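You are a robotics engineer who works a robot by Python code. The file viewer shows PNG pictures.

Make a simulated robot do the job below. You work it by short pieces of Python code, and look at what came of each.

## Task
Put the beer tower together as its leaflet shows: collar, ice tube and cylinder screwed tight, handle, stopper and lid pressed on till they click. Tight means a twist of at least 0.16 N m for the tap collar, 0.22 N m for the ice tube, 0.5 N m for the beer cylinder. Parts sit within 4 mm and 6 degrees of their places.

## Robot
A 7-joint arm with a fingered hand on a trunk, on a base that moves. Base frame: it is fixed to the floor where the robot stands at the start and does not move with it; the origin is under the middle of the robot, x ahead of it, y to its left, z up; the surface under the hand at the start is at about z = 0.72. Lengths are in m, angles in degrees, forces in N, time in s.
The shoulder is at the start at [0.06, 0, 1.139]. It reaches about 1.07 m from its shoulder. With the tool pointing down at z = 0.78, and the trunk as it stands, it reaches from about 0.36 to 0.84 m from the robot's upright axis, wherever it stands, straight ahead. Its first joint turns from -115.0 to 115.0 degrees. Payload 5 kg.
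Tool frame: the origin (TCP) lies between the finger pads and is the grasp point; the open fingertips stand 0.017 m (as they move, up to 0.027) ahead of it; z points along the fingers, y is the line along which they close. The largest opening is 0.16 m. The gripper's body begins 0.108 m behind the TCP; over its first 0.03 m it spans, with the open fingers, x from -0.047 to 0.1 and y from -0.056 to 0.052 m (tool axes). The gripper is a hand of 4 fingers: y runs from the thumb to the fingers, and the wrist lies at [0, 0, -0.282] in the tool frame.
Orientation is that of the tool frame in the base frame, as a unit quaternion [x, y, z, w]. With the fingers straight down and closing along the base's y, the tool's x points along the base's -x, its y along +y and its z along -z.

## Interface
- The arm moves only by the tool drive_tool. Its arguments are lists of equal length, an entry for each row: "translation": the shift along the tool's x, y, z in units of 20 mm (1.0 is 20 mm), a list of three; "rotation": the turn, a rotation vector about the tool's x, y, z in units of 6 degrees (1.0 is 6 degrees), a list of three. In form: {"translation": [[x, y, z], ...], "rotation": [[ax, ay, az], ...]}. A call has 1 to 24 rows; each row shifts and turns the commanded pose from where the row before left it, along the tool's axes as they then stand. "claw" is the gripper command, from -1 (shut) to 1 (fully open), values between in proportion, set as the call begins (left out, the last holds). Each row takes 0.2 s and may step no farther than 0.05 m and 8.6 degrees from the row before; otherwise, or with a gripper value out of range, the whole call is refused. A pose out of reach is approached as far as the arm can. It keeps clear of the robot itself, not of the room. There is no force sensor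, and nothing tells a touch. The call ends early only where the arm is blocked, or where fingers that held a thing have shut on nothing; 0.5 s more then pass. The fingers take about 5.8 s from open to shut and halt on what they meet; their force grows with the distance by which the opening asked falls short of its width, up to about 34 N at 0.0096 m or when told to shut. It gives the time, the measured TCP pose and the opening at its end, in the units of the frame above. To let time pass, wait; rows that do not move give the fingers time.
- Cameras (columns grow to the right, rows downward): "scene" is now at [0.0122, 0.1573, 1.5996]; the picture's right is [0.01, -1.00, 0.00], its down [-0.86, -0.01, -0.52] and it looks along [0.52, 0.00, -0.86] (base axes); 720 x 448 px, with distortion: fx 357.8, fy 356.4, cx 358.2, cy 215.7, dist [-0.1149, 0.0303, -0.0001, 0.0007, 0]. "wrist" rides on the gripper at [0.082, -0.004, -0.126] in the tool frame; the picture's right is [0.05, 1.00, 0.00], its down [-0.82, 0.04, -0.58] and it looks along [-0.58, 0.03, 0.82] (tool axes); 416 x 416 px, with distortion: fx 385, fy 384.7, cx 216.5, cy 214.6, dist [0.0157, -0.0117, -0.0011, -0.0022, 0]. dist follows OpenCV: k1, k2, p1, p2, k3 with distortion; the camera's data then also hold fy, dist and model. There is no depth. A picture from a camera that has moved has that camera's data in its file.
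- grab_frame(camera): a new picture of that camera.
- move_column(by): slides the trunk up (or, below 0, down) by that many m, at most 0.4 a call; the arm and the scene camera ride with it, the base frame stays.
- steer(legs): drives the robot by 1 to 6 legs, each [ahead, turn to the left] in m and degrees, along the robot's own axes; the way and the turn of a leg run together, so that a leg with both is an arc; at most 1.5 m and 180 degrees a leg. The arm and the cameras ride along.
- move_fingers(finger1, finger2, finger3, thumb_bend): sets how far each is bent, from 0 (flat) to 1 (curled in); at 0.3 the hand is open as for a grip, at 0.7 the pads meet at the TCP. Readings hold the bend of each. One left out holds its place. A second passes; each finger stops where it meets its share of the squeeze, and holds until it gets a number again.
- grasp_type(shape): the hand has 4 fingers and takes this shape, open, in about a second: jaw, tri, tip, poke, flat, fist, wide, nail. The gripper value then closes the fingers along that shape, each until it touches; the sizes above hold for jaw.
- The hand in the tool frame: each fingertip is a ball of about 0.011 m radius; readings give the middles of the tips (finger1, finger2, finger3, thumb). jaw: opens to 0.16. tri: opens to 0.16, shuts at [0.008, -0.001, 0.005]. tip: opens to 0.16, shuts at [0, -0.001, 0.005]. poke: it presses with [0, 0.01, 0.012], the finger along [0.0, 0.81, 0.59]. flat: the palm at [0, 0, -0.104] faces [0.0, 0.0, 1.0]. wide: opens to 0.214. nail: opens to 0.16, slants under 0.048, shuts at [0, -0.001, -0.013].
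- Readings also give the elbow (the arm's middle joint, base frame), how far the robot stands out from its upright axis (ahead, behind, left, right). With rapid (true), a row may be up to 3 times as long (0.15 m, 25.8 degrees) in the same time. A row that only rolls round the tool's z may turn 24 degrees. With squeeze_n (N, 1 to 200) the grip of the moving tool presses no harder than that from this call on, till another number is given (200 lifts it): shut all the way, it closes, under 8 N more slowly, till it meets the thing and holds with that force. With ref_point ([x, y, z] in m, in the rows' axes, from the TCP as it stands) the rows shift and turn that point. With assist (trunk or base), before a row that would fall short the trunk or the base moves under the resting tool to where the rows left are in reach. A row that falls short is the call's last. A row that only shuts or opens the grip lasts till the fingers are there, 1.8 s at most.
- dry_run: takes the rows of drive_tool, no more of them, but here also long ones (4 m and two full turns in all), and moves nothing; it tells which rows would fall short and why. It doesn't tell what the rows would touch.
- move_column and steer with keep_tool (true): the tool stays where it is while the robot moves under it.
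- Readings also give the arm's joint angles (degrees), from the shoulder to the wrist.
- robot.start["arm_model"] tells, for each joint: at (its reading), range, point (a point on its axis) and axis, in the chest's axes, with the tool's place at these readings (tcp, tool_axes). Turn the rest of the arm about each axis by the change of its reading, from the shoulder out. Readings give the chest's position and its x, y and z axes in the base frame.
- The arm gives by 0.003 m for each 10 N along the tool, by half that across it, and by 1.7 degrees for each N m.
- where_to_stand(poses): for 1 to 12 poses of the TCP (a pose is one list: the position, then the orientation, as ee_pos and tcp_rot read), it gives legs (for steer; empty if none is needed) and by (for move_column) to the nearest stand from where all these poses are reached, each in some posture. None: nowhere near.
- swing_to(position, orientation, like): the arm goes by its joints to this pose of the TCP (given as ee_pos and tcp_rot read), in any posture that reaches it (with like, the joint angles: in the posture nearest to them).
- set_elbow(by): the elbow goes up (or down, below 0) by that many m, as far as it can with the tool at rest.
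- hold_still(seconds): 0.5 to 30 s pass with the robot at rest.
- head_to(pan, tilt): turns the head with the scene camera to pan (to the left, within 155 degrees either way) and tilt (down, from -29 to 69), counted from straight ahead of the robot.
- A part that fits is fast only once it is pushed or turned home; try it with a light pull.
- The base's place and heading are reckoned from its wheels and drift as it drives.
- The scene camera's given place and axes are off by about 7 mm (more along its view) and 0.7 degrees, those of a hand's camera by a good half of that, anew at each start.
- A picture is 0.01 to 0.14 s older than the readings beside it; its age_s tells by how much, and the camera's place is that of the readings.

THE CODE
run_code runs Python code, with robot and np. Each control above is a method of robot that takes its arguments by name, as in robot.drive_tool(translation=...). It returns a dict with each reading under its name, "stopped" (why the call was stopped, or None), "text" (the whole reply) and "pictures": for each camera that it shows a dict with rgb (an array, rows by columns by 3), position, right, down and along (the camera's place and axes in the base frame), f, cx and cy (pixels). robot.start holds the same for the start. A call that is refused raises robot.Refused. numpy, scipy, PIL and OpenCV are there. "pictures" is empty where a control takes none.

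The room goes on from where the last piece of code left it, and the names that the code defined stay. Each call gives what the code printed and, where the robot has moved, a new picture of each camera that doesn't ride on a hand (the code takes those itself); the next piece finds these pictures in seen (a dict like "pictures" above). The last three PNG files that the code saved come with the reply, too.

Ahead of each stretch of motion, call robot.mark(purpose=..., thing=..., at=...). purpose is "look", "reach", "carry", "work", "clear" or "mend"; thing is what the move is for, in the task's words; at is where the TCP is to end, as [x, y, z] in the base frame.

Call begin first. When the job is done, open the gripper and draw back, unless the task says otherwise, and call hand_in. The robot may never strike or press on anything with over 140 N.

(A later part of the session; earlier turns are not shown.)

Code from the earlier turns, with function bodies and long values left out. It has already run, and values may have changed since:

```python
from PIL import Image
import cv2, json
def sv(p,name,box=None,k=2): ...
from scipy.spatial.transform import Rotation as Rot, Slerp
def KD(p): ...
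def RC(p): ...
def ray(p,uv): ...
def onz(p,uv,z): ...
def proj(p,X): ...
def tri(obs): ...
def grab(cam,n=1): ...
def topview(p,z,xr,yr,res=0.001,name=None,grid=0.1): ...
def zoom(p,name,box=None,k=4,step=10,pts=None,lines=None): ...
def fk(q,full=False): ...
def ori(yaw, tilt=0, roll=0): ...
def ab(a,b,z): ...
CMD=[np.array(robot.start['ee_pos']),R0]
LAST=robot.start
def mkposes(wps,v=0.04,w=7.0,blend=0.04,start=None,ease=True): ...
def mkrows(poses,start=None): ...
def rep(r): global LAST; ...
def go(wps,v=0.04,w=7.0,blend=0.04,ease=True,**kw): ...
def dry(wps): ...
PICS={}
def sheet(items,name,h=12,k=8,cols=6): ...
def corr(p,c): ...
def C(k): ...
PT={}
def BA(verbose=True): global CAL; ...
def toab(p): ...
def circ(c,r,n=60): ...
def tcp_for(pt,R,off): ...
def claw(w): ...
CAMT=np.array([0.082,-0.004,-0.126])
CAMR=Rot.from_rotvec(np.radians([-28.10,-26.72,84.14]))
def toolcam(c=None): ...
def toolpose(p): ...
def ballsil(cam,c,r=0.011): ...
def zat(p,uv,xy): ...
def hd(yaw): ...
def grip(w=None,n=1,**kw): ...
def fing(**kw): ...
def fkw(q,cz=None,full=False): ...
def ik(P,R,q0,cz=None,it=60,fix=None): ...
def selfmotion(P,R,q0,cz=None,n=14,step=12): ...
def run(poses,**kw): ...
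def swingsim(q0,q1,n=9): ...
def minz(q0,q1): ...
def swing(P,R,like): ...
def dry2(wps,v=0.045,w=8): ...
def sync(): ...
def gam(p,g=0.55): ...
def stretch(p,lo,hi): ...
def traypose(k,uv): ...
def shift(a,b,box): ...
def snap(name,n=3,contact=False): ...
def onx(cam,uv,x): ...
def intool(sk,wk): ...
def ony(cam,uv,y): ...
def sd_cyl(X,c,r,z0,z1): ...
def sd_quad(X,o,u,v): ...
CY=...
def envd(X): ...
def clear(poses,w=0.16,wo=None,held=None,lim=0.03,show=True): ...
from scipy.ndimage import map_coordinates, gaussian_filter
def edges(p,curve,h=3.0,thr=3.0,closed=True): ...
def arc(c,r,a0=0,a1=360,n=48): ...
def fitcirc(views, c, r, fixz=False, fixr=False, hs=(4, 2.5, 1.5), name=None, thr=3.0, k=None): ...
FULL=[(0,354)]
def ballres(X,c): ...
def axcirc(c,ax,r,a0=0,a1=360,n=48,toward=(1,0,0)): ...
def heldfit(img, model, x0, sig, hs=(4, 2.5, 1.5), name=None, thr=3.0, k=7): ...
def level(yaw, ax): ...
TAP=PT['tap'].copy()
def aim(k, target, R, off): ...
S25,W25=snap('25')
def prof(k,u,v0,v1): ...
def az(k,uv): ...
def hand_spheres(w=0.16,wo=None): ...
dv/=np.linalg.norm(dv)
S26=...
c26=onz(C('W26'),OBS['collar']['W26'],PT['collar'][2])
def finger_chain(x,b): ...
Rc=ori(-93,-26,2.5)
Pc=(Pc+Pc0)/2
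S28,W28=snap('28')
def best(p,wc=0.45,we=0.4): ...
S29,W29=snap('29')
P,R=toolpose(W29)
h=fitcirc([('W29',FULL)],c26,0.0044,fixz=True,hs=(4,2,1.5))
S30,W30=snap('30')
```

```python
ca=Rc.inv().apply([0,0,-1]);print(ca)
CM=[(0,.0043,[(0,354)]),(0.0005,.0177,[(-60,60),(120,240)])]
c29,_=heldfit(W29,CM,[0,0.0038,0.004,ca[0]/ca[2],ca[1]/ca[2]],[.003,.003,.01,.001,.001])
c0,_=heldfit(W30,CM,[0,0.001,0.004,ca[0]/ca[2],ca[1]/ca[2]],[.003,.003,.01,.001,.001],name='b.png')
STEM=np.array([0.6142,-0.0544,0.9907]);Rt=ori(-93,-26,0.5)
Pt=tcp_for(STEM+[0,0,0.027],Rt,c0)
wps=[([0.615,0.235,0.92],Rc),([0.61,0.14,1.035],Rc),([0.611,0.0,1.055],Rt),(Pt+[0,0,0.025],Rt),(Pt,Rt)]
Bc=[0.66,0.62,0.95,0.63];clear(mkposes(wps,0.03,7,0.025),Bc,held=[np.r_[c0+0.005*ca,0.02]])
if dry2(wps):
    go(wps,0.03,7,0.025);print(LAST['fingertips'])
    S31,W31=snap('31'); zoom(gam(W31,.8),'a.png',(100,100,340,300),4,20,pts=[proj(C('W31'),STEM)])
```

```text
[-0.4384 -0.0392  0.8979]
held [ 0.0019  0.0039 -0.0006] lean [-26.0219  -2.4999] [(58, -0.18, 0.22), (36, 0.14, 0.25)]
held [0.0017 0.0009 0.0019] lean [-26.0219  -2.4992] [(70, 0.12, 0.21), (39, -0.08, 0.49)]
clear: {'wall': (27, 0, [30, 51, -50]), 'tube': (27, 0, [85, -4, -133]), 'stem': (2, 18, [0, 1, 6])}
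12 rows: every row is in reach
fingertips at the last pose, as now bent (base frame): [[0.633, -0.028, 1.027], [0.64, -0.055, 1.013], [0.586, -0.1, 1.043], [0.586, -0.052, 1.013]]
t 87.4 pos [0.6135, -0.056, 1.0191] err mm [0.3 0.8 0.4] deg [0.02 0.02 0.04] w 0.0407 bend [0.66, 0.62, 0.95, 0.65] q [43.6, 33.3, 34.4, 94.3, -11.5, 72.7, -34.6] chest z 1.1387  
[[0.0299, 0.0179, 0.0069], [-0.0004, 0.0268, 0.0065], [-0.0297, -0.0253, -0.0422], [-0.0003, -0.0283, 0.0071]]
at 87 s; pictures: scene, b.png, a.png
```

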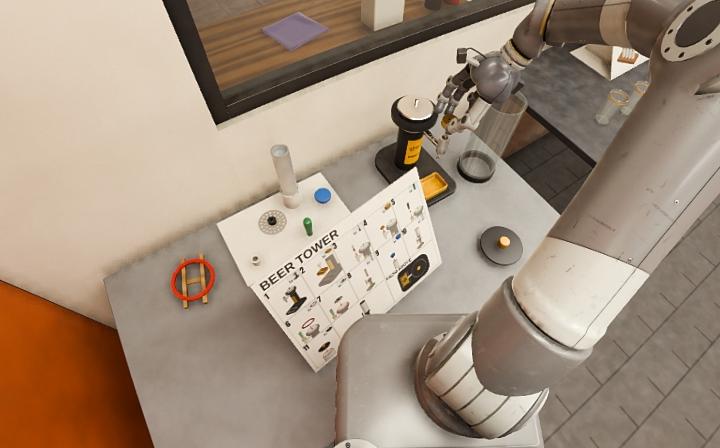

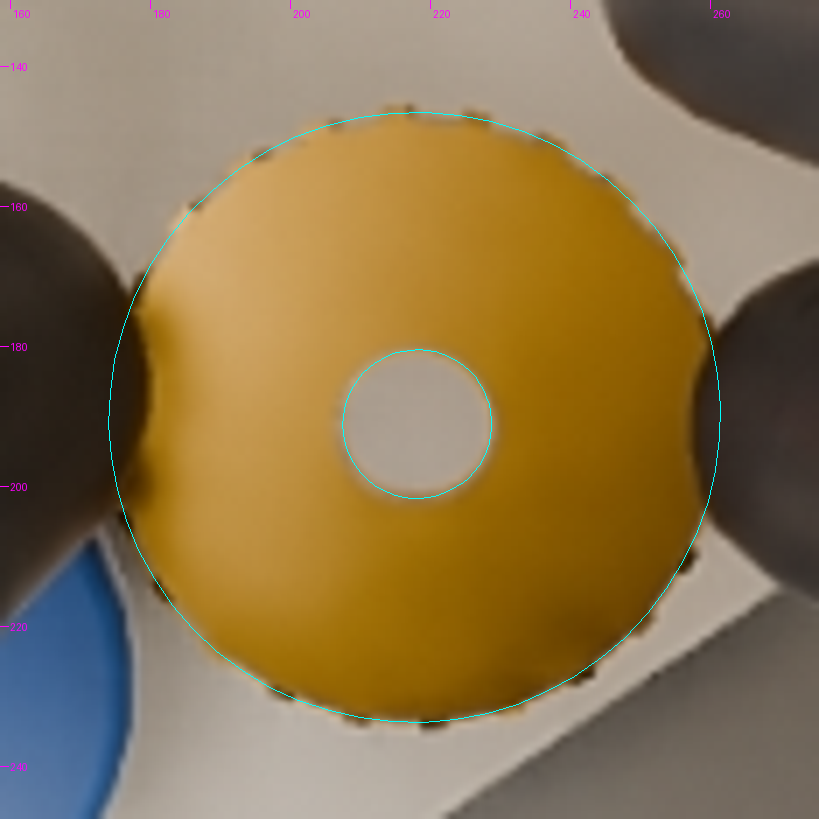

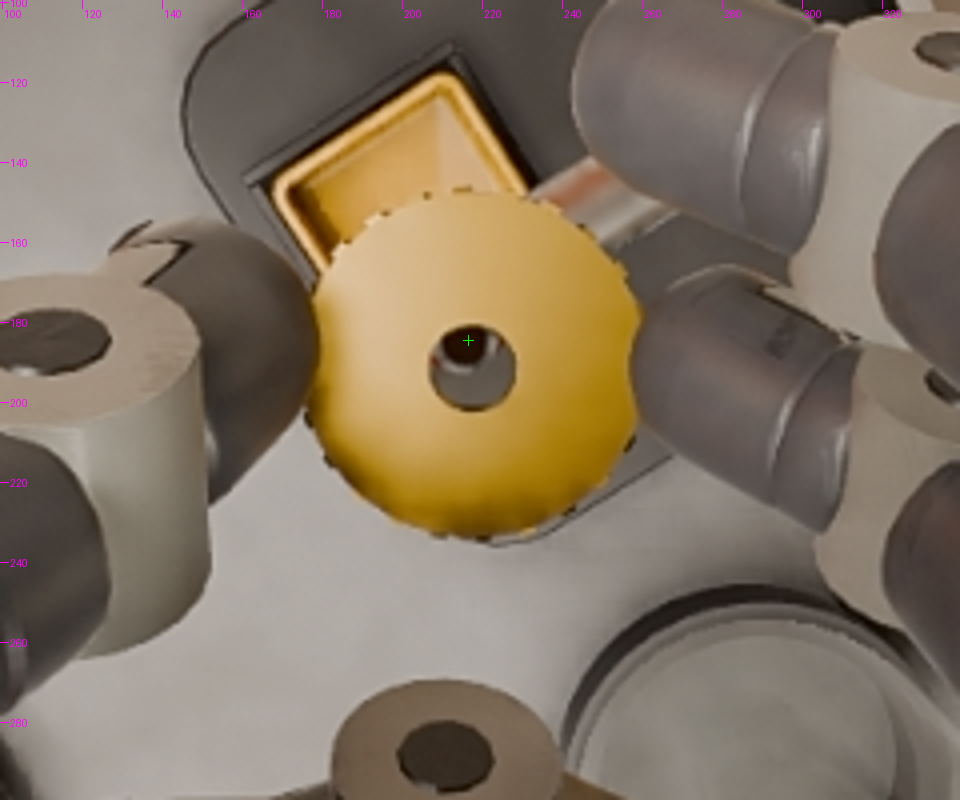

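```python
c0,_=heldfit(W31,CM,[0.0017,0.001,0.002,ca[0]/ca[2],ca[1]/ca[2]],[.003,.003,.01,.001,.001])
s31=onz(C('W31'),(215.6,185.0),STEM[2]);print(s31)
P0=aim('W31',s31,Rt,c0);print(P0,CMD[0])
go([(P0+[0,0,0.008],Rt),(P0-[0.0003,0,0.013],Rt)],v=0.007,blend=0.002);print(LAST['fingertips'])
S32,W32=snap('32'); zoom(gam(W32,.8),'a.png',(100,100,340,300),4,20,pts=[proj(C('W32'),STEM)],lines=[proj(C('W32'),arc(TAP,.0131))]);zoom(S32,'b.png',(400,90,500,180),10,10)
```

```text
held [0.0018 0.0008 0.0014] lean [-26.0213  -2.4997] [(70, 0.39, 0.39), (39, -0.23, 0.37)]
[ 0.6137 -0.0545  0.9907]
[ 0.613  -0.0566  0.9908] [ 0.6132 -0.0568  1.0187]
t 89.4 pos [0.6136, -0.0565, 0.9791] err mm [0.9 0.1 1.3] deg [-0.14 -0.1  -0.15] w 0.0407 bend [0.66, 0.62, 0.95, 0.65] q [42.9, 36.4, 33.3, 96.1, -10.6, 67.1, -33.9] chest z 1.1387  
[[0.0299, 0.0179, 0.0069], [-0.0004, 0.0268, 0.0065], [-0.0297, -0.0253, -0.0422], [-0.0003, -0.0283, 0.0071]]
at 89 s; pictures: scene, a.png, b.png
```

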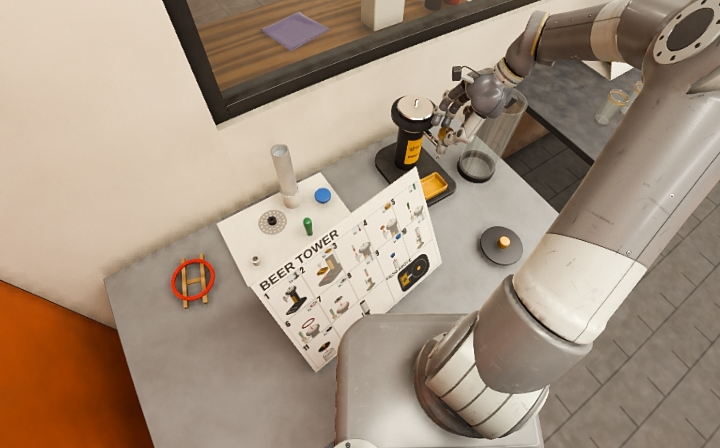

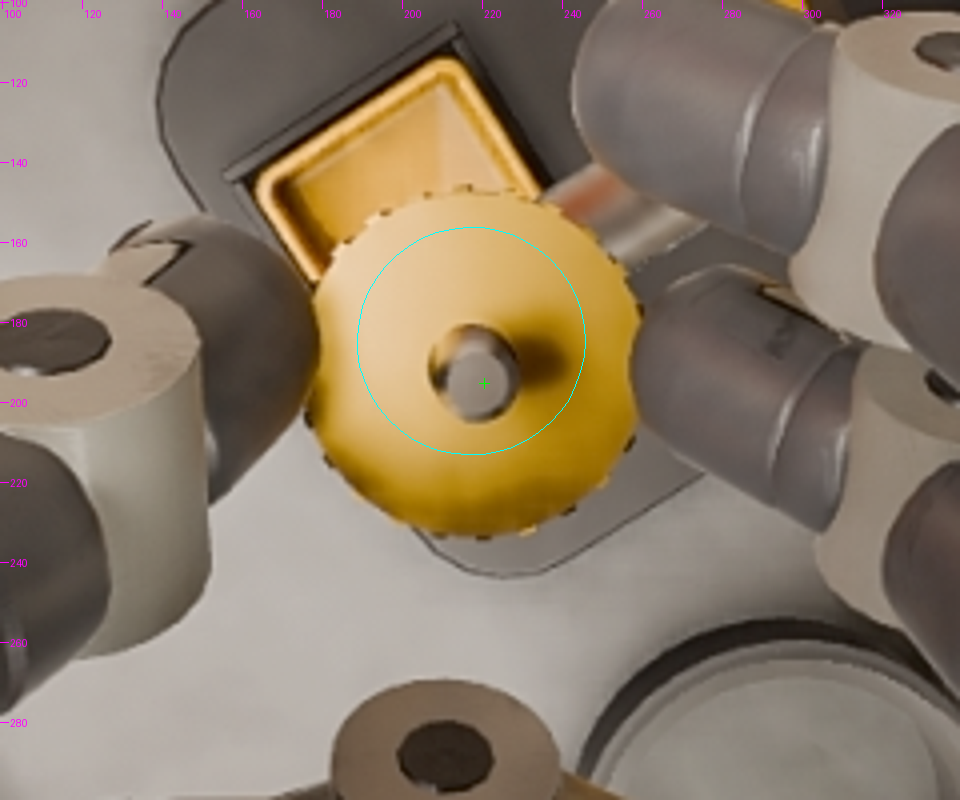

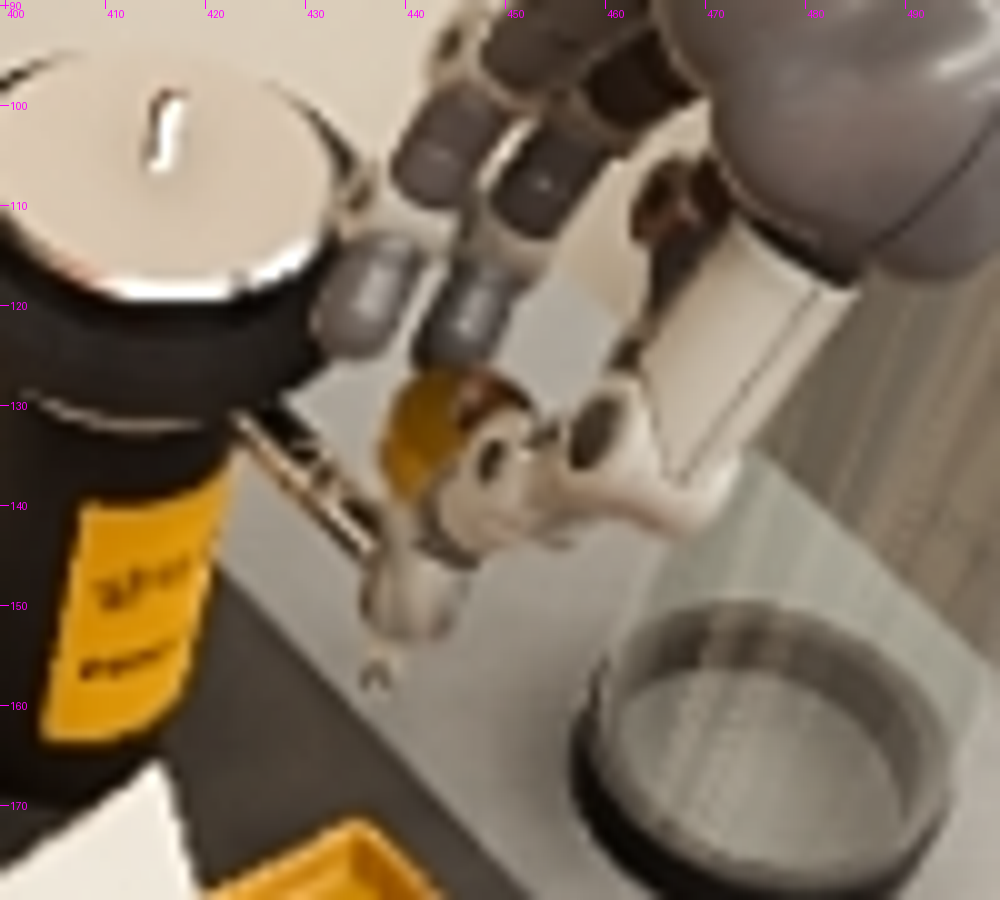

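```python
go([(P0-[0.0002,0,0.0245],Rt)],v=0.004);print(LAST['fingertips'])
S33,W33=snap('33',contact=True); zoom(gam(W33,.8),'a.png',(100,100,340,300),4,20,pts=[proj(C('W33'),STEM)],lines=[proj(C('W33'),arc(TAP,.0131))])
c1,_=heldfit(W33,CM[1:],[0.0017,0.001,0.002,ca[0]/ca[2],ca[1]/ca[2]],[.003,.003,.01,.001,.001]);P,R=toolpose(W33);print(P+R.apply(c1))
AX=PT['stud'].copy()
hd1=fitcirc([('W12',[(-85,-20),(20,85)]),('W16',[(100,135),(225,260)])],[AX[0],AX[1],0.946],0.06,name='b.png',thr=1.5)
hd2=fitcirc([('W12',[(-80,-20),(20,80)]),('W16',[(-70,70)])],[AX[0],AX[1],0.959],0.045,name='c.png',hs=(2,1.5,1))
print(zat(C('W12'),(279.6,342.6),AX))
```

```text
t 90.7 pos [0.6129, -0.0563, 0.969] err mm [0.1 0.3 2.7] deg [ 0.02 -0.1  -0.15] w 0.0407 bend [0.66, 0.62, 0.95, 0.65] q [42.7, 37.2, 33.0, 96.5, -10.3, 65.7, -33.7] chest z 1.1387  
[[0.0299, 0.0179, 0.0069], [0.0, 0.0269, 0.0059], [-0.0297, -0.0253, -0.0422], [-0.0003, -0.0283, 0.0071]]
held [0.0017 0.0007 0.0016] lean [-26.0216  -2.4998] [(38, 0.02, 0.21)]
[ 0.6139 -0.0547  0.9685]
circle [0.7159 0.0103 0.9451 0.0619] n [17, 12] med 0.14
circle [0.7156 0.0101 0.9583 0.0471] n [18, 22] med 0.12
[0.7139 0.0084 0.9611]
at 91 s; pictures: scene, a.png, b.png, c.png
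```

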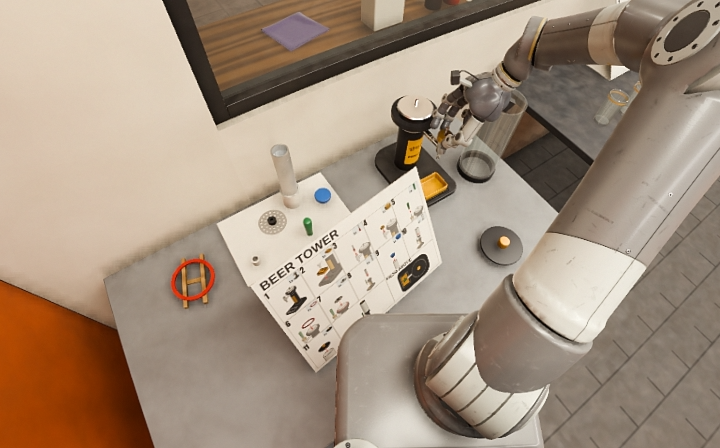

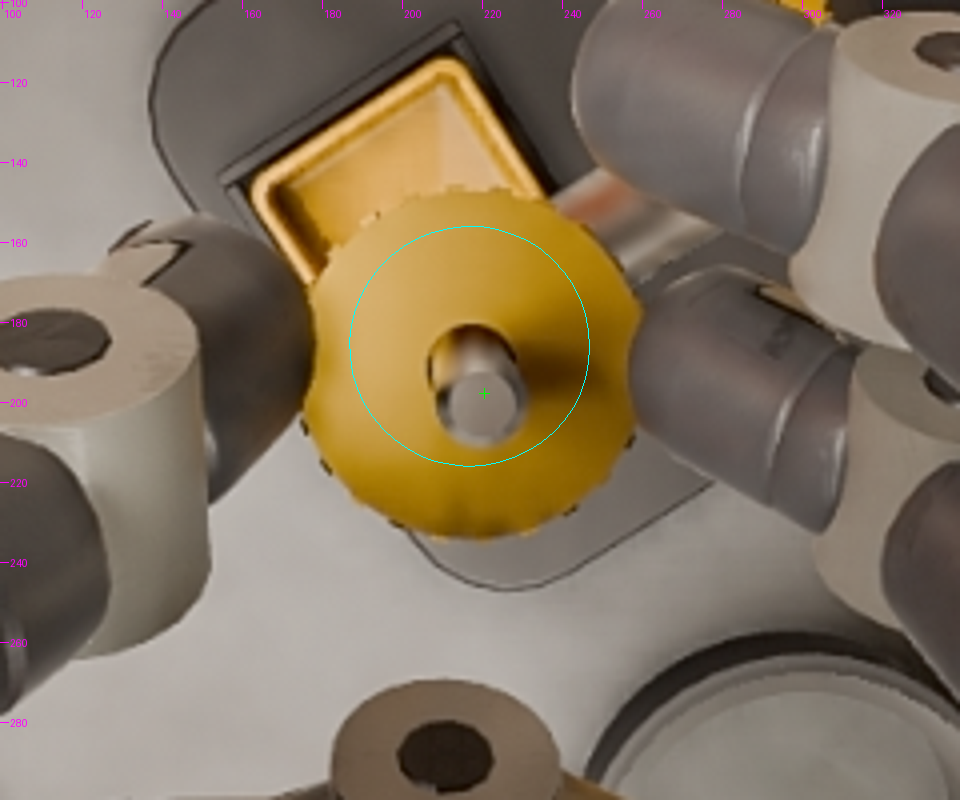

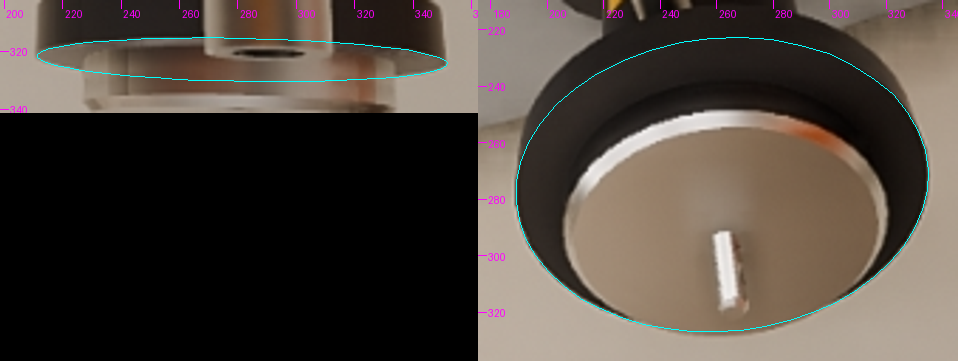

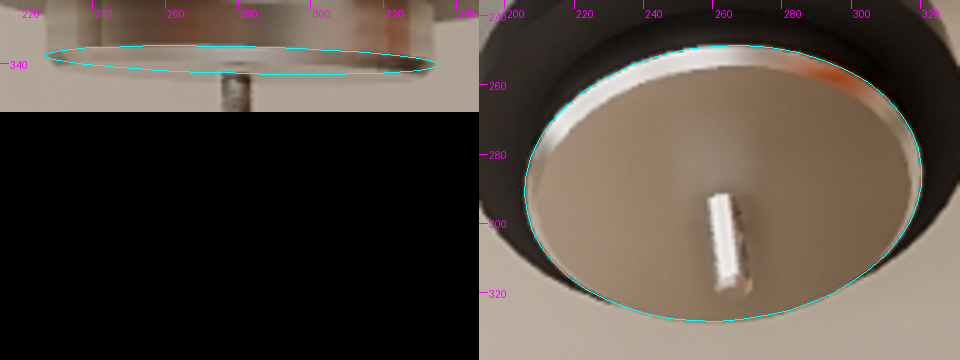

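```python
robot.mark(purpose='reach',thing='tap collar',at=[0.6137,-0.0541,0.964])
fing(finger2=0.54,thumb_bend=0.56)
S34,W34=snap('34')
TAP=np.array([0.6138,-0.0542,0.9554]);CY['collar']=(TAP[:2],.018,.948,.968)
wps=[([TAP[0],TAP[1]-0.002,0.995],ori(-75,-16)),([TAP[0],TAP[1],1.01],ori(-45,0))]
clear(mkposes(wps,0.02,8,0.005),[0.66,0.55,0.95,0.57],lim=0.02)
go(wps,0.02,8,0.005)
def turn(y0,y1,p0,p1=None,step=18,roll=0,tilt=0,ease=True):
    n=int(np.ceil(abs(y1-y0)/step));wt=np.r_[.4,.8,np.ones(max(0,int(np.ceil(abs(y1-y0)/step-2.4)))),.8,.4] if ease and n>2 else np.ones(n)
    p0=np.array(p0,float);p1=p0 if p1 is None else np.array(p1,float)
    return [(p0+(p1-p0)*t,ori(y0+(y1-y0)*t,tilt,roll)) for t in np.cumsum(wt)/wt.sum()]
run(turn(-45,55,CMD[0]),claw=claw(0.05));print(LAST['fingertips'],LAST['shape'],LAST["joints allow a turn about the tool's z of"])
S35,W35=snap('35'); zoom(gam(W35,.8),'a.png',(100,60,340,260),4.5,20,pts=[proj(C('W35'),STEM)],lines=[proj(C('W35'),arc([TAP[0],TAP[1],z],.0177)) for z in(0.968,0.95)]);zoom(gam(W34,.8),'b.png',(100,100,340,300),4,20)
```

```text
t 91.9 pos [0.6118, -0.0574, 0.9662] err mm [-1.  -0.8 -0.1] deg [ 0.02 -0.1  -0.15] w 0.0516 bend [0.66, 0.55, 0.95, 0.56] q [42.6, 37.3, 33.0, 96.6, -10.3, 65.5, -33.7] chest z 1.1387  
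  tips [[0.0299, 0.0179, 0.0069], [0.0, 0.0402, 0.0063], [-0.0297, -0.0253, -0.0422], [0.0006, -0.0413, 0.004]]
clear: {'tap': (14, 0, [0, -39, 4]), 'stem': (17, 0, [30, 18, 6]), 'collar': (6, 0, [30, 18, 6])}
t 94.0 pos [0.6141, -0.0544, 1.0098] err mm [ 0.3 -0.2 -0.2] deg [ 0.02 -0.26  0.08] w 0.0516 bend [0.66, 0.54, 0.95, 0.56] q [31.4, 29.3, 33.7, 96.9, -37.5, 69.6, -55.8] chest z 1.1387  
t 96.0 pos [0.6143, -0.0545, 1.0101] err mm [ 0.5 -0.3  0.1] deg [0.1  0.05 0.18] w 0.0502 bend [0.58, 0.57, 0.58, 0.57] q [43.4, 35.5, 51.7, 96.7, -51.3, 74.4, -148.6] chest z 1.1396  
[[0.0296, 0.0345, 0.0061], [0.0, 0.0364, 0.0054], [-0.0298, 0.0346, 0.0064], [0.0003, -0.0377, 0.0041]] jaw [360.0, -30.0]
at 96 s; pictures: scene, a.png, b.png
```

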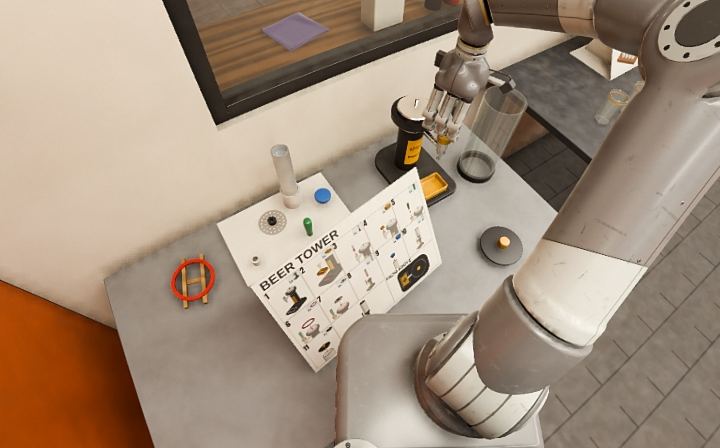

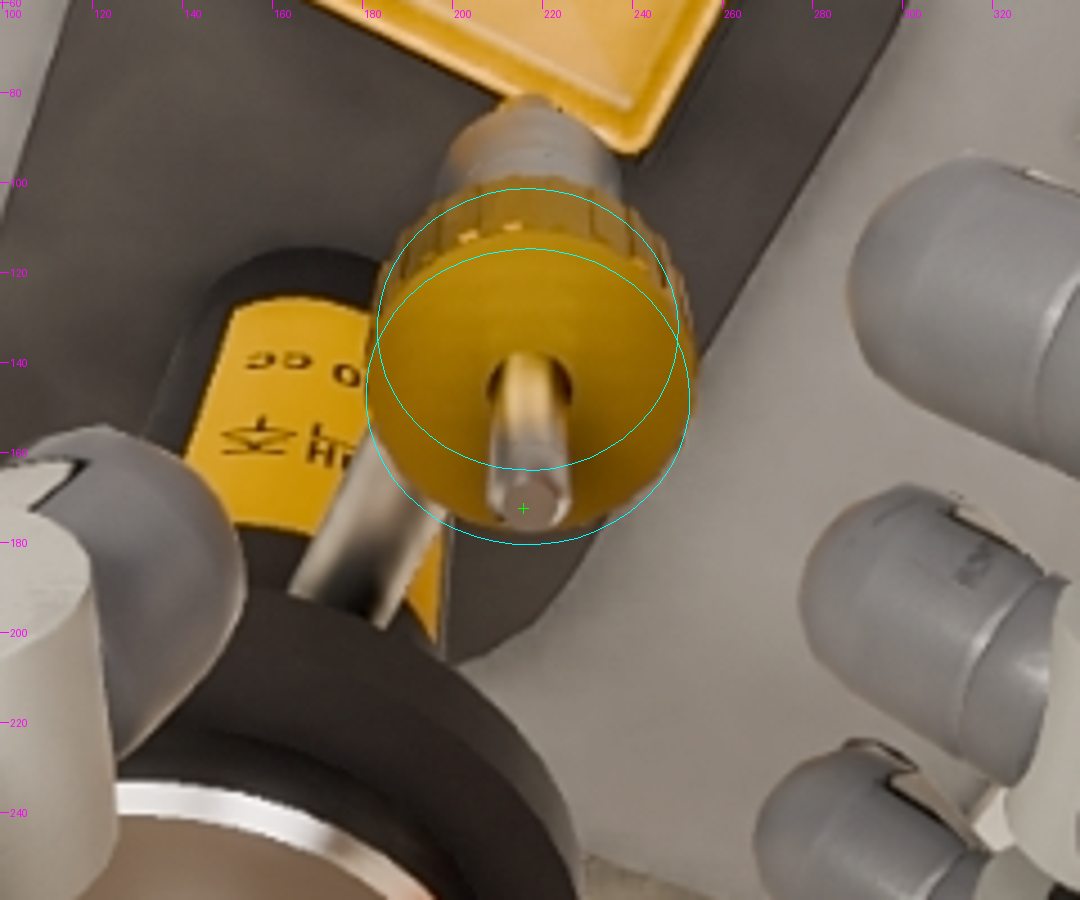

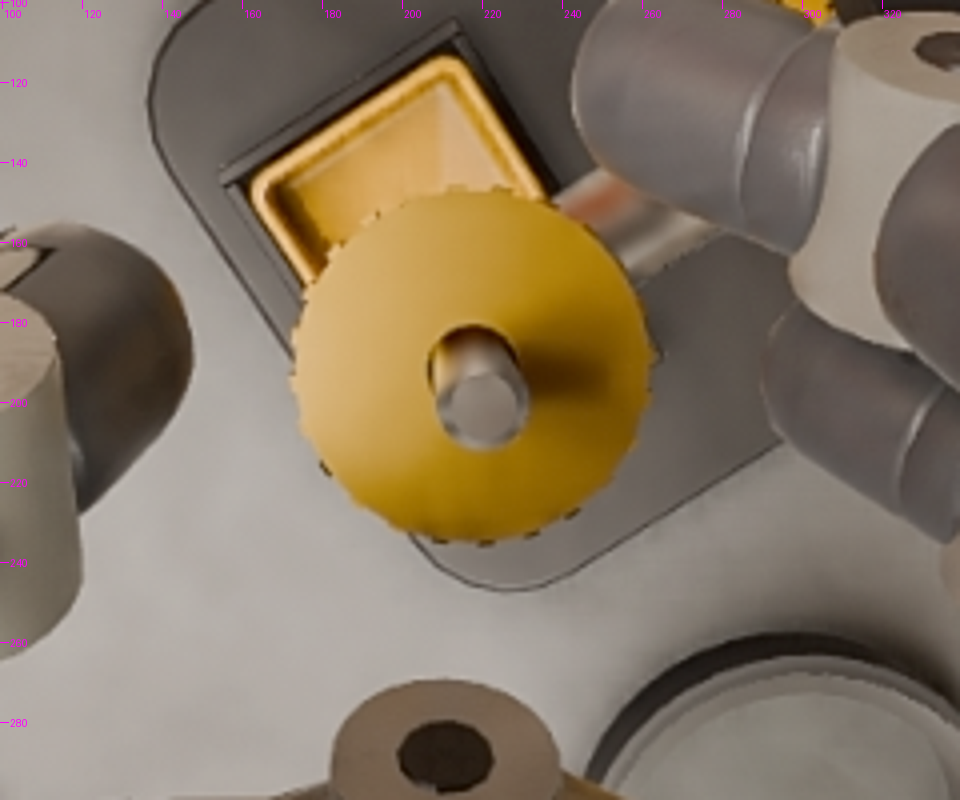

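```python
def collarz(k,z0):
    c=fitcirc([(k,[(110,160),(200,250)])],[TAP[0],TAP[1],z0],0.0175,fixz=True,fixr=True);h=fitcirc([(k,[(-110,-45),(45,110)])],c[:3],0.0043,fixz=True,fixr=True,hs=(2,1.5))
    print(zat(C(k),proj(C(k),c[:3]),TAP),zat(C(k),proj(C(k),h[:3]),TAP))
collarz('W35',0.9645);print(zat(C('W35'),(217.3,170.7),TAP))
CY.pop('collar');Pk=np.array([0.6136,-0.0542,0.962])
clear([(Pk,ori(55))],0.05,lim=0.02);clear(turn(55,-270,Pk,Pk-[0,0,.003]),[.7,.62,.7,.62],lim=0.02)
go([(Pk,ori(55))],v=0.015,claw=claw(0.044))
grip(0,squeeze_n=12)
S36,W36=snap('36',contact=True);zoom(gam(W36,.8),'a.png',(100,80,340,300),4,20)
```

```text
circle [ 0.6139 -0.0533  0.9645  0.0175] n [15] med 0.2
circle [ 0.6133 -0.0534  0.9645  0.0043] n [13] med 0.24
[ 0.6135 -0.054   0.9661] [ 0.6131 -0.0538  0.9653]
[ 0.6136 -0.0541  0.9892]
clear: {'tap': (11, 0, [0, 36, 6])}
clear: {'head': (15, 9, [30, 23, -5]), 'boss': (17, 6, [0, 44, -12]), 'tap': (1, 17, [0, 26, 6]), 'stem': (11, 6, [0, 26, 6])}
t 97.4 pos [0.6145, -0.0549, 0.9616] err mm [ 0.9 -0.7 -0.4] deg [ 0.    0.   -0.08] w 0.0446 bend [0.59, 0.59, 0.59, 0.59] q [41.8, 39.0, 49.2, 98.9, -52.7, 68.4, -144.0] chest z 1.1396  
t 99.9 pos [0.6144, -0.0545, 0.9624] err mm [ 0.8 -0.3  0.4] deg [ 0.    0.   -0.08] w 0.0184 bend [0.73, 0.61, 0.72, 0.63] q [41.8, 39.1, 49.2, 98.8, -52.7, 68.3, -144.0] chest z 1.1396  
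  tips [[0.0297, 0.0026, 0.0041], [-0.0004, 0.0277, 0.0072], [-0.0297, 0.0046, 0.0033], [0.0004, -0.0255, 0.0041]]
at 100 s; pictures: scene, a.png
```

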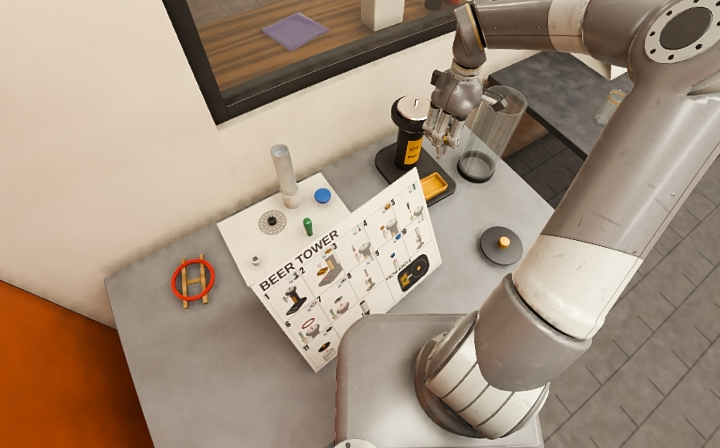

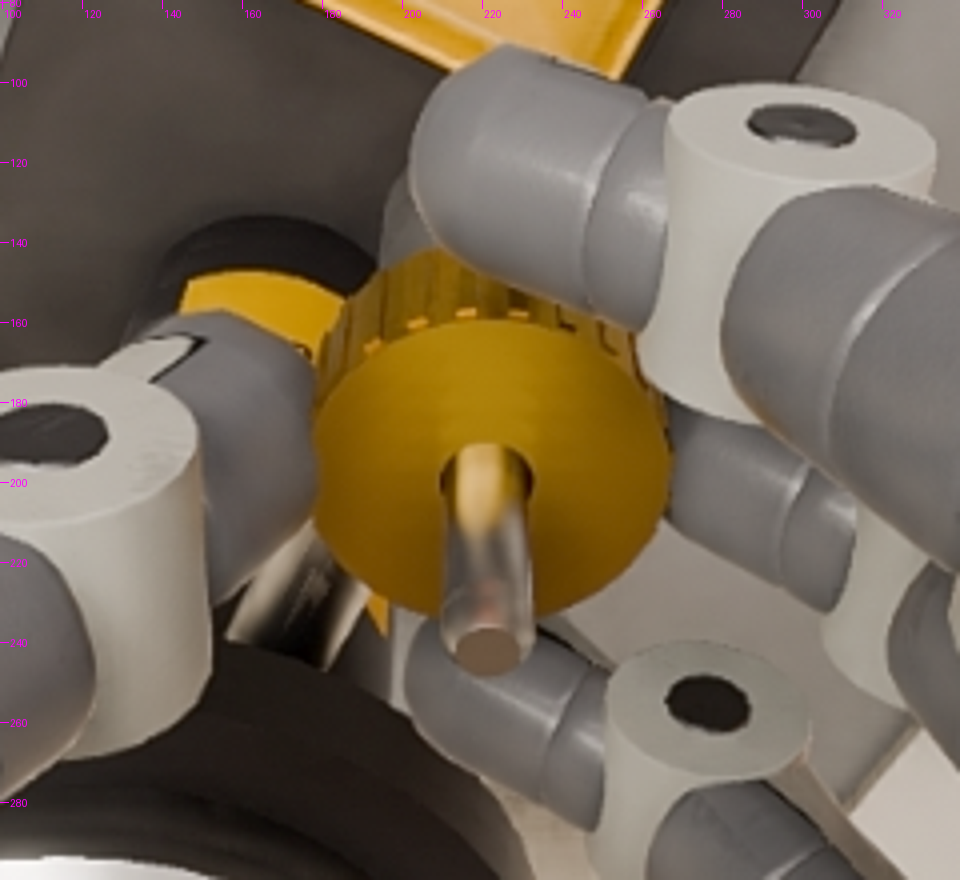

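```python
CM2=[(0,.0175,[(-60,50),(115,160),(200,245)]),(0,.0043,[(-100,-50),(50,100)])]
ck,_=heldfit(W36,CM2,[0,0.002,-0.0035,0,0],[.003,.003,.001,.001,.001]);P,R=toolpose(W36);print(P+R.apply(ck))
def screw(y0,y1,dz,off,step=14,roll=0):
    off=np.array([off[0],off[1],0.]);c=CMD[0]+CMD[1].apply(off)
    return [(p-r.apply(off),r) for p,r in turn(y0,y1,c,c+[0,0,dz],step,roll)]
def dryp(ps):
    T,A=mkrows(ps[:24]);t=robot.dry_run(translation=T,rotation=A)['text'];print(len(ps),t.split('\n')[0]);return 'every row is in reach' in t
ps=screw(55,-105,-0.0015,[0,0.001],step=8.4)
if dryp(ps):
    run(ps);print(LAST['fingertips'])
    S37,W37=snap('37',contact=True);zoom(gam(W37,.8),'a.png',(100,80,340,300),4,20)
    ck,_=heldfit(W37,CM2,np.r_[ck,0,0],[.003,.003,.001,.001,.001]);P,R=toolpose(W37);print(P+R.apply(ck))
    print(shift(S25,S37,(372,135,425,170)),shift(S25,S37,(170,250,215,310)))
```

```text
held [ 0.002   0.0023 -0.0048] lean [-0.0037  0.0009] [(28, 0.21, 0.21), (13, 0.11, 0.11)]
[ 0.6125 -0.0558  0.9674]
21 every row is in reach
t 104.5 pos [0.6111, -0.0535, 0.9602] err mm [-0.7 -0.1 -0.3] deg [ 0.18  0.14 -0.11] w 0.0181 bend [0.73, 0.62, 0.73, 0.63] q [20.7, 30.6, 19.4, 99.4, -28.6, 61.2, 2.2] chest z 1.1397  
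[[0.0302, 0.0016, 0.0044], [0.0, 0.0267, 0.0063], [-0.0296, 0.0035, 0.0037], [0.0004, -0.0255, 0.0041]]
held [ 0.0028  0.002  -0.0066] lean [-0.0048 -0.0002] [(39, 0.21, 0.22), (20, 0.24, 0.24)]
[ 0.6143 -0.0526  0.9677]
(array([-0.09,  0.17], dtype=float32), 0.995) (array([0.12, 0.02], dtype=float32), 0.983)
at 104 s; pictures: scene, a.png
```

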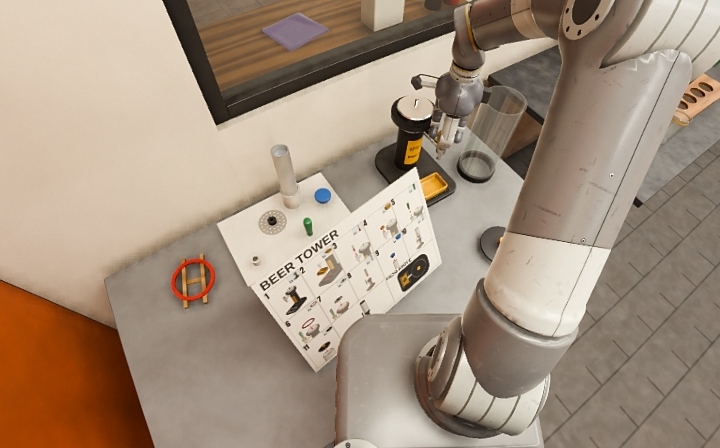

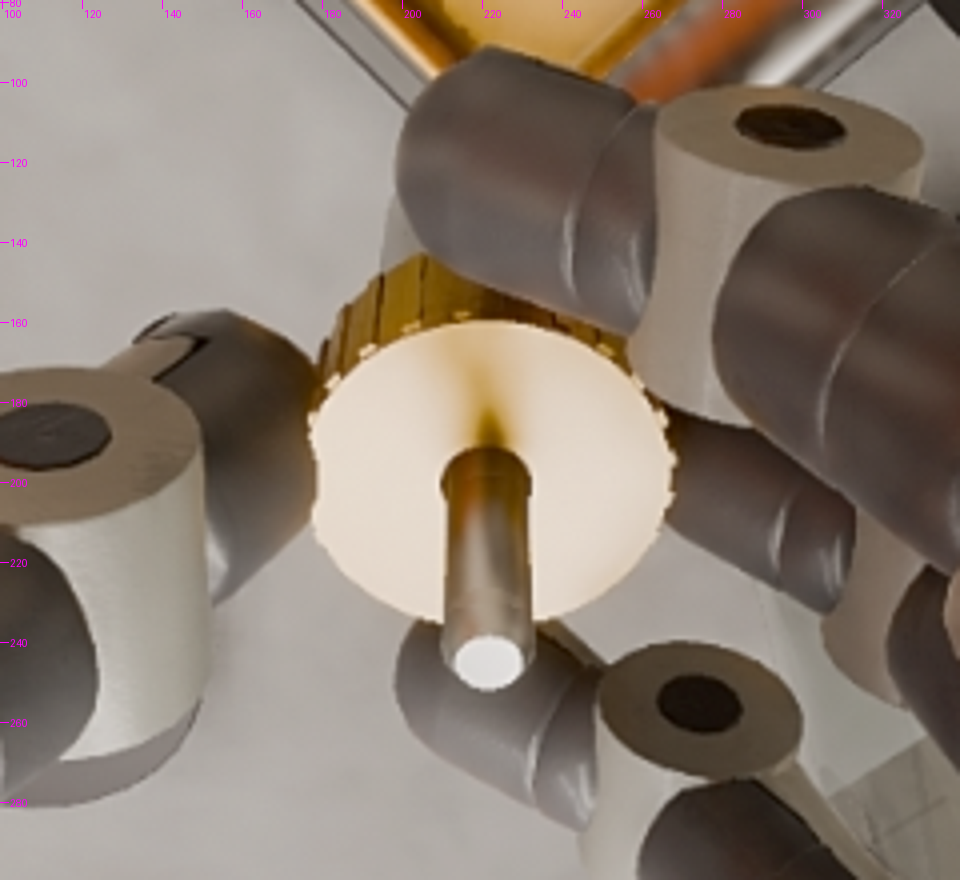

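```python
ps=screw(-105,-272,-0.0013,[0,0.0015],step=12)
if dryp(ps):
    run(ps);print(LAST['fingertips'])
    S38,W38=snap('38',contact=True);zoom(gam(W38,.8),'a.png',(100,80,340,300),4,20)
    print(shift(S25,S38,(372,135,425,170)),shift(S25,S38,(170,250,215,310)),LAST["joints allow a turn about the tool's z of"])
```

```text
16 every row is in reach
t 108.1 pos [0.6173, -0.054, 0.9597] err mm [ 2.5 -0.2  0.5] deg [ 0.08  0.08 -0.11] w 0.0178 bend [0.73, 0.61, 0.73, 0.63] q [-6.4, 30.7, -15.6, 98.6, -6.3, 60.9, 152.4] chest z 1.1397  
[[0.0302, 0.0016, 0.0044], [0.0002, 0.0278, 0.0057], [-0.0296, 0.0035, 0.0037], [-0.0004, -0.0249, 0.0037]]
(array([-0.05,  0.18], dtype=float32), 0.994) (array([0.11, 0.04], dtype=float32), 0.979) [110.0, -360.0]
at 108 s; pictures: scene, a.png
```

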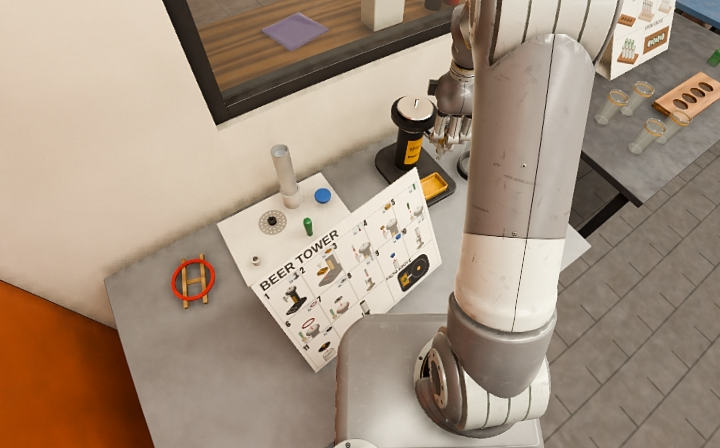

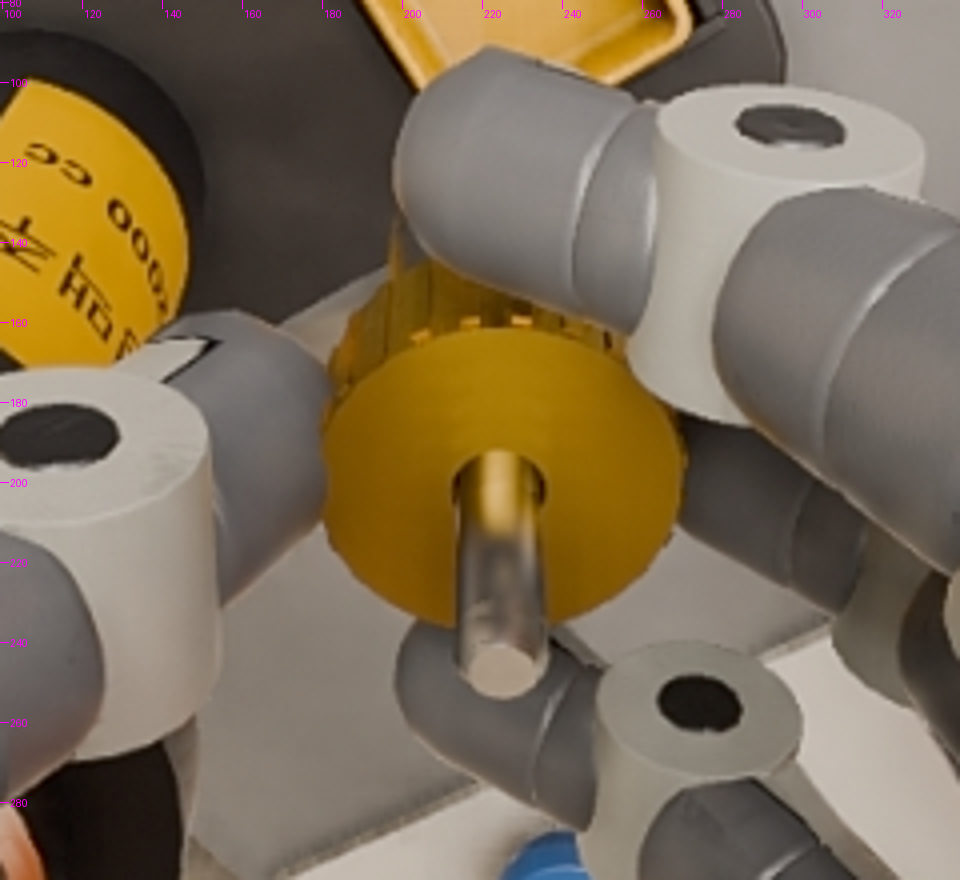

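```python
def ribs(k,c0):
    img=PICS[k];c,_=heldfit(img,[(0,.018,[(-60,50),(115,160),(200,245)]),(0,.0044,[(-100,-50),(50,100)])],np.r_[c0,0,0],[.003,.003,.0003,.001,.001])
    a=np.arange(-50,20,.25);g=cv2.cvtColor(img['rgb'],cv2.COLOR_RGB2GRAY).astype(float);rows=[]
    for r,s in[(0.0176,0),(0.018,0),(0.0183,0),(0.0186,0)]+[(0.0186,s) for s in np.arange(0.0005,0.007,0.0005)]:
        uv=proj(toolcam(),axcirc(c+[0,0,s],[0,0,1],r,a[0],a[-1],len(a)));rows.append([map_coordinates(img['rgb'][...,j].astype(float),[uv[:,1],uv[:,0]],order=3) for j in range(3)])
    return c,np.clip(np.array(rows).transpose(0,2,1),0,255).astype(np.uint8)
ps=screw(-272,-322,-0.0004,[0,0.002],step=10)
if dryp(ps):
    run(ps);print(LAST['fingertips'])
    S39,W39=snap('39',contact=True);zoom(gam(W39,.8),'a.png',(100,80,340,300),4,20)
    ims=[np.repeat(np.repeat(ribs(k,[0.001,0.002,-0.004])[1],6,0),4,1) for k in('W36','W37','W38','W39')];Image.fromarray(np.concatenate(ims)).save('b.png')
```

```text
7 every row is in reach
t 109.8 pos [0.6154, -0.0565, 0.9604] err mm [ 1.4 -1.2  1.6] deg [-0.11 -0.04 -0.19] w 0.0178 bend [0.73, 0.61, 0.73, 0.63] q [-36.9, 45.7, -60.7, 98.9, 23.9, 74.1, 173.2] chest z 1.1382  
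[[0.0302, 0.0016, 0.0044], [0.0002, 0.0278, 0.0057], [-0.0296, 0.0035, 0.0037], [-0.0004, -0.0249, 0.0037]]
held [ 0.0014  0.0022 -0.0039] lean [ 0.0034 -0.0024] [(38, -0.36, 0.55), (16, 0.21, 0.21)]
held [ 0.001   0.0021 -0.004 ] lean [ 0.0018 -0.0003] [(38, -0.09, 0.12), (20, 0.28, 0.28)]
held [ 0.0005  0.0034 -0.004 ] lean [ 0.0031 -0.0022] [(37, -0.17, 0.23), (19, 0.54, 0.54)]
held [ 0.0008  0.0033 -0.0039] lean [ 0.0032 -0.0007] [(35, -0.15, 0.21), (15, 0.82, 0.82)]
at 110 s; pictures: scene, a.png, b.png
```

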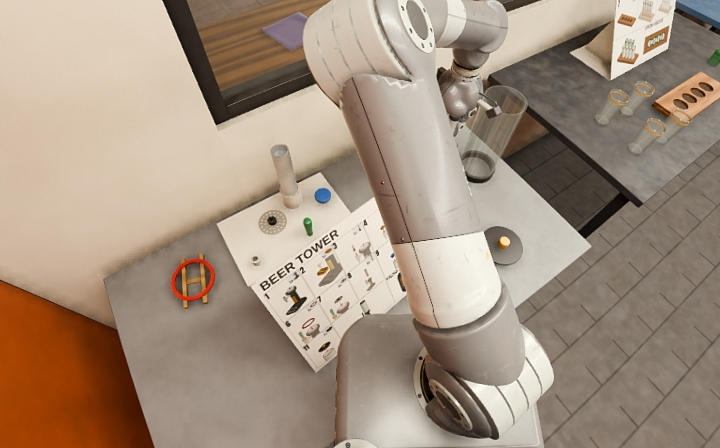

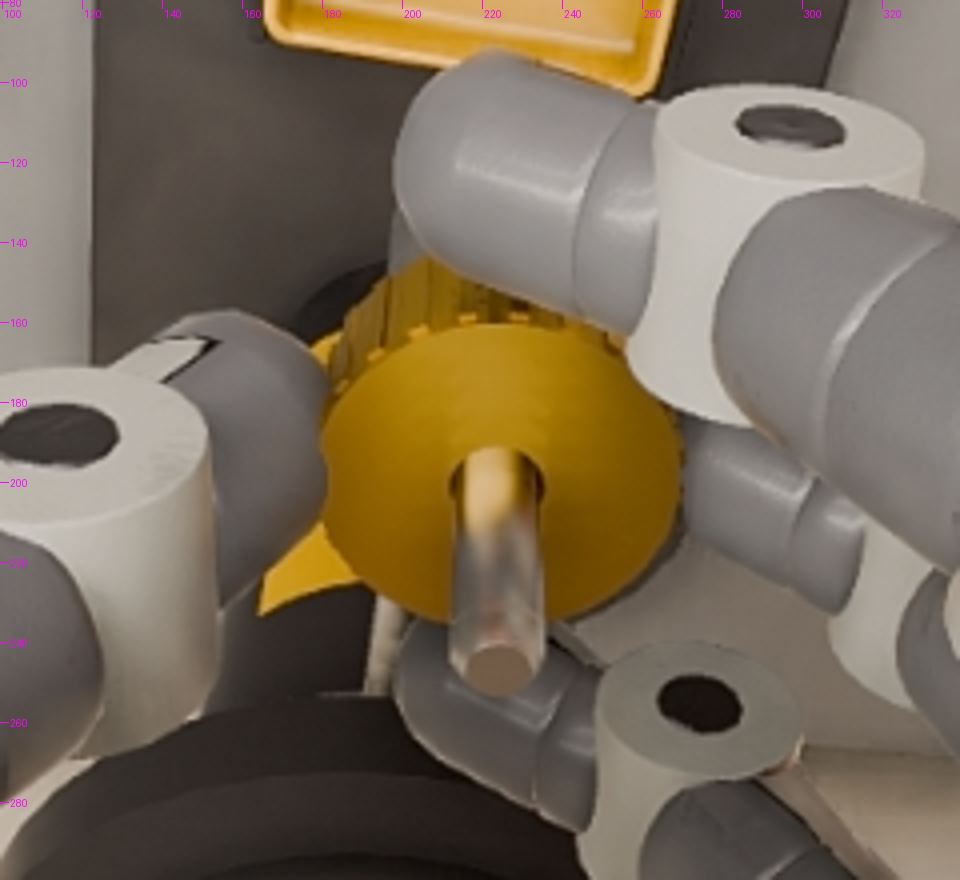

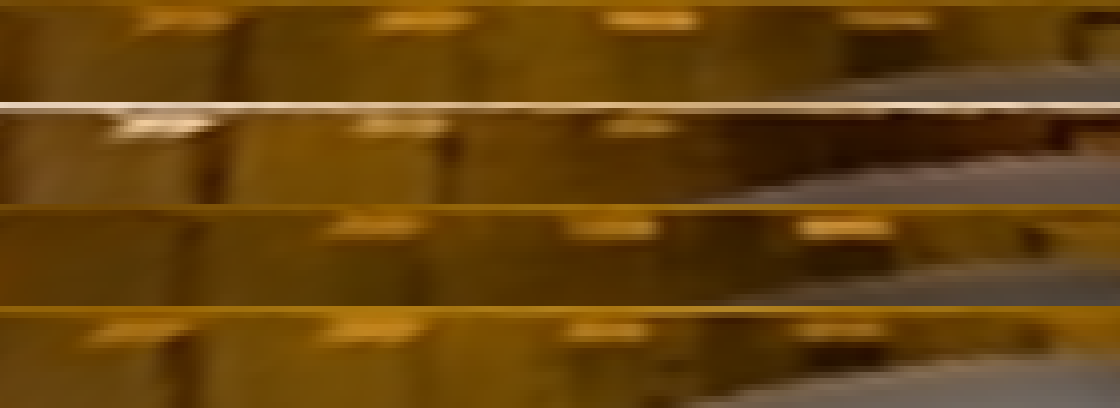

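```python
robot.mark(purpose='work',thing='tap collar',at=[0.6137,-0.0542,0.959])
def rewind(y0,y1,c,zup,zdown,w,sq,step=22):
    c=np.array([c[0],c[1],0.]);grip(w)
    run([(c+[0,0,(CMD[0][2]+zup)/2],ori(y0+4)),(c+[0,0,zup],ori(y0+12))]+turn(y0+12,y1-12,c+[0,0,zup],step=step,ease=False)+[(c+[0,0,(zup+zdown)/2],ori(y1-4)),(c+[0,0,zdown],ori(y1))])
    grip(0,squeeze_n=sq)
rewind(-322,62,[0.6135,-0.0541],0.968,0.9595,0.048,12)
S40,W40=snap('40',contact=True)
ps=screw(62,-110,-0.001,[0,0.001],step=12)
run(ps);S41,W41=snap('41',contact=True);zoom(gam(W41,.8),'a.png',(100,80,340,300),4,20);print(LAST['fingertips'])
ims=[np.repeat(np.repeat(ribs(k,[0.001,0.002,-0.004])[1],6,0),4,1) for k in('W40','W41')];Image.fromarray(np.concatenate(ims)).save('b.png');zoom(gam(W40,.8),'c.png',(100,80,340,300),4,20)
print(shift(S25,S41,(372,135,425,170)),shift(S25,S41,(170,250,215,310)))
```

```text
t 111.3 pos [0.6144, -0.0542, 0.9597] err mm [0.4 1.1 0.9] deg [ 0.04 -0.11  0.07] w 0.048 bend [0.58, 0.58, 0.58, 0.58] q [-37.0, 45.7, -60.6, 99.0, 24.0, 74.0, 173.0] chest z 1.1382  
  tips [[0.0301, 0.0346, 0.0063], [0.0001, 0.035, 0.0068], [-0.0302, 0.0337, 0.0068], [-0.0004, -0.0378, 0.0037]]
t 115.9 pos [0.6156, -0.0526, 0.9584] err mm [ 2.1  1.5 -1.1] deg [ 0.12 -0.2   0.1 ] w 0.0484 bend [0.58, 0.58, 0.58, 0.58] q [25.0, 31.8, 25.3, 99.2, -33.0, 61.5, -161.6] chest z 1.1382  
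t 118.6 pos [0.6162, -0.053, 0.9589] err mm [ 2.7  1.1 -0.6] deg [-0.04 -0.16 -0.25] w 0.0184 bend [0.72, 0.61, 0.73, 0.63] q [24.9, 31.8, 25.2, 99.0, -33.0, 61.5, -161.5] chest z 1.1382  
  tips [[0.03, 0.0043, 0.0045], [-0.0006, 0.0273, 0.0073], [-0.0294, 0.0037, 0.004], [0.0005, -0.0249, 0.0031]]
t 122.3 pos [0.611, -0.0553, 0.9589] err mm [-0.7 -2.   0.4] deg [ 0.13 -0.19  0.05] w 0.0182 bend [0.72, 0.61, 0.73, 0.63] q [-2.5, 29.6, -10.4, 99.8, -9.4, 59.9, -6.9] chest z 1.1382  
[[0.03, 0.0043, 0.0045], [-0.0006, 0.0273, 0.0073], [-0.0309, 0.0028, 0.0036], [0.0005, -0.0249, 0.0031]]
held [ 0.0013  0.0025 -0.004 ] lean [-0.0007 -0.0012] [(35, 0.03, 0.18), (19, 0.57, 0.57)]
held [ 0.0012  0.0026 -0.0042] lean [-0.0055  0.0002] [(40, 0.27, 0.27), (20, 0.39, 0.39)]
(array([ 0.02, -0.02], dtype=float32), 0.998) (array([ 0.07, -0.1 ], dtype=float32), 0.982)
at 122 s; pictures: scene, a.png, b.png, c.png
```

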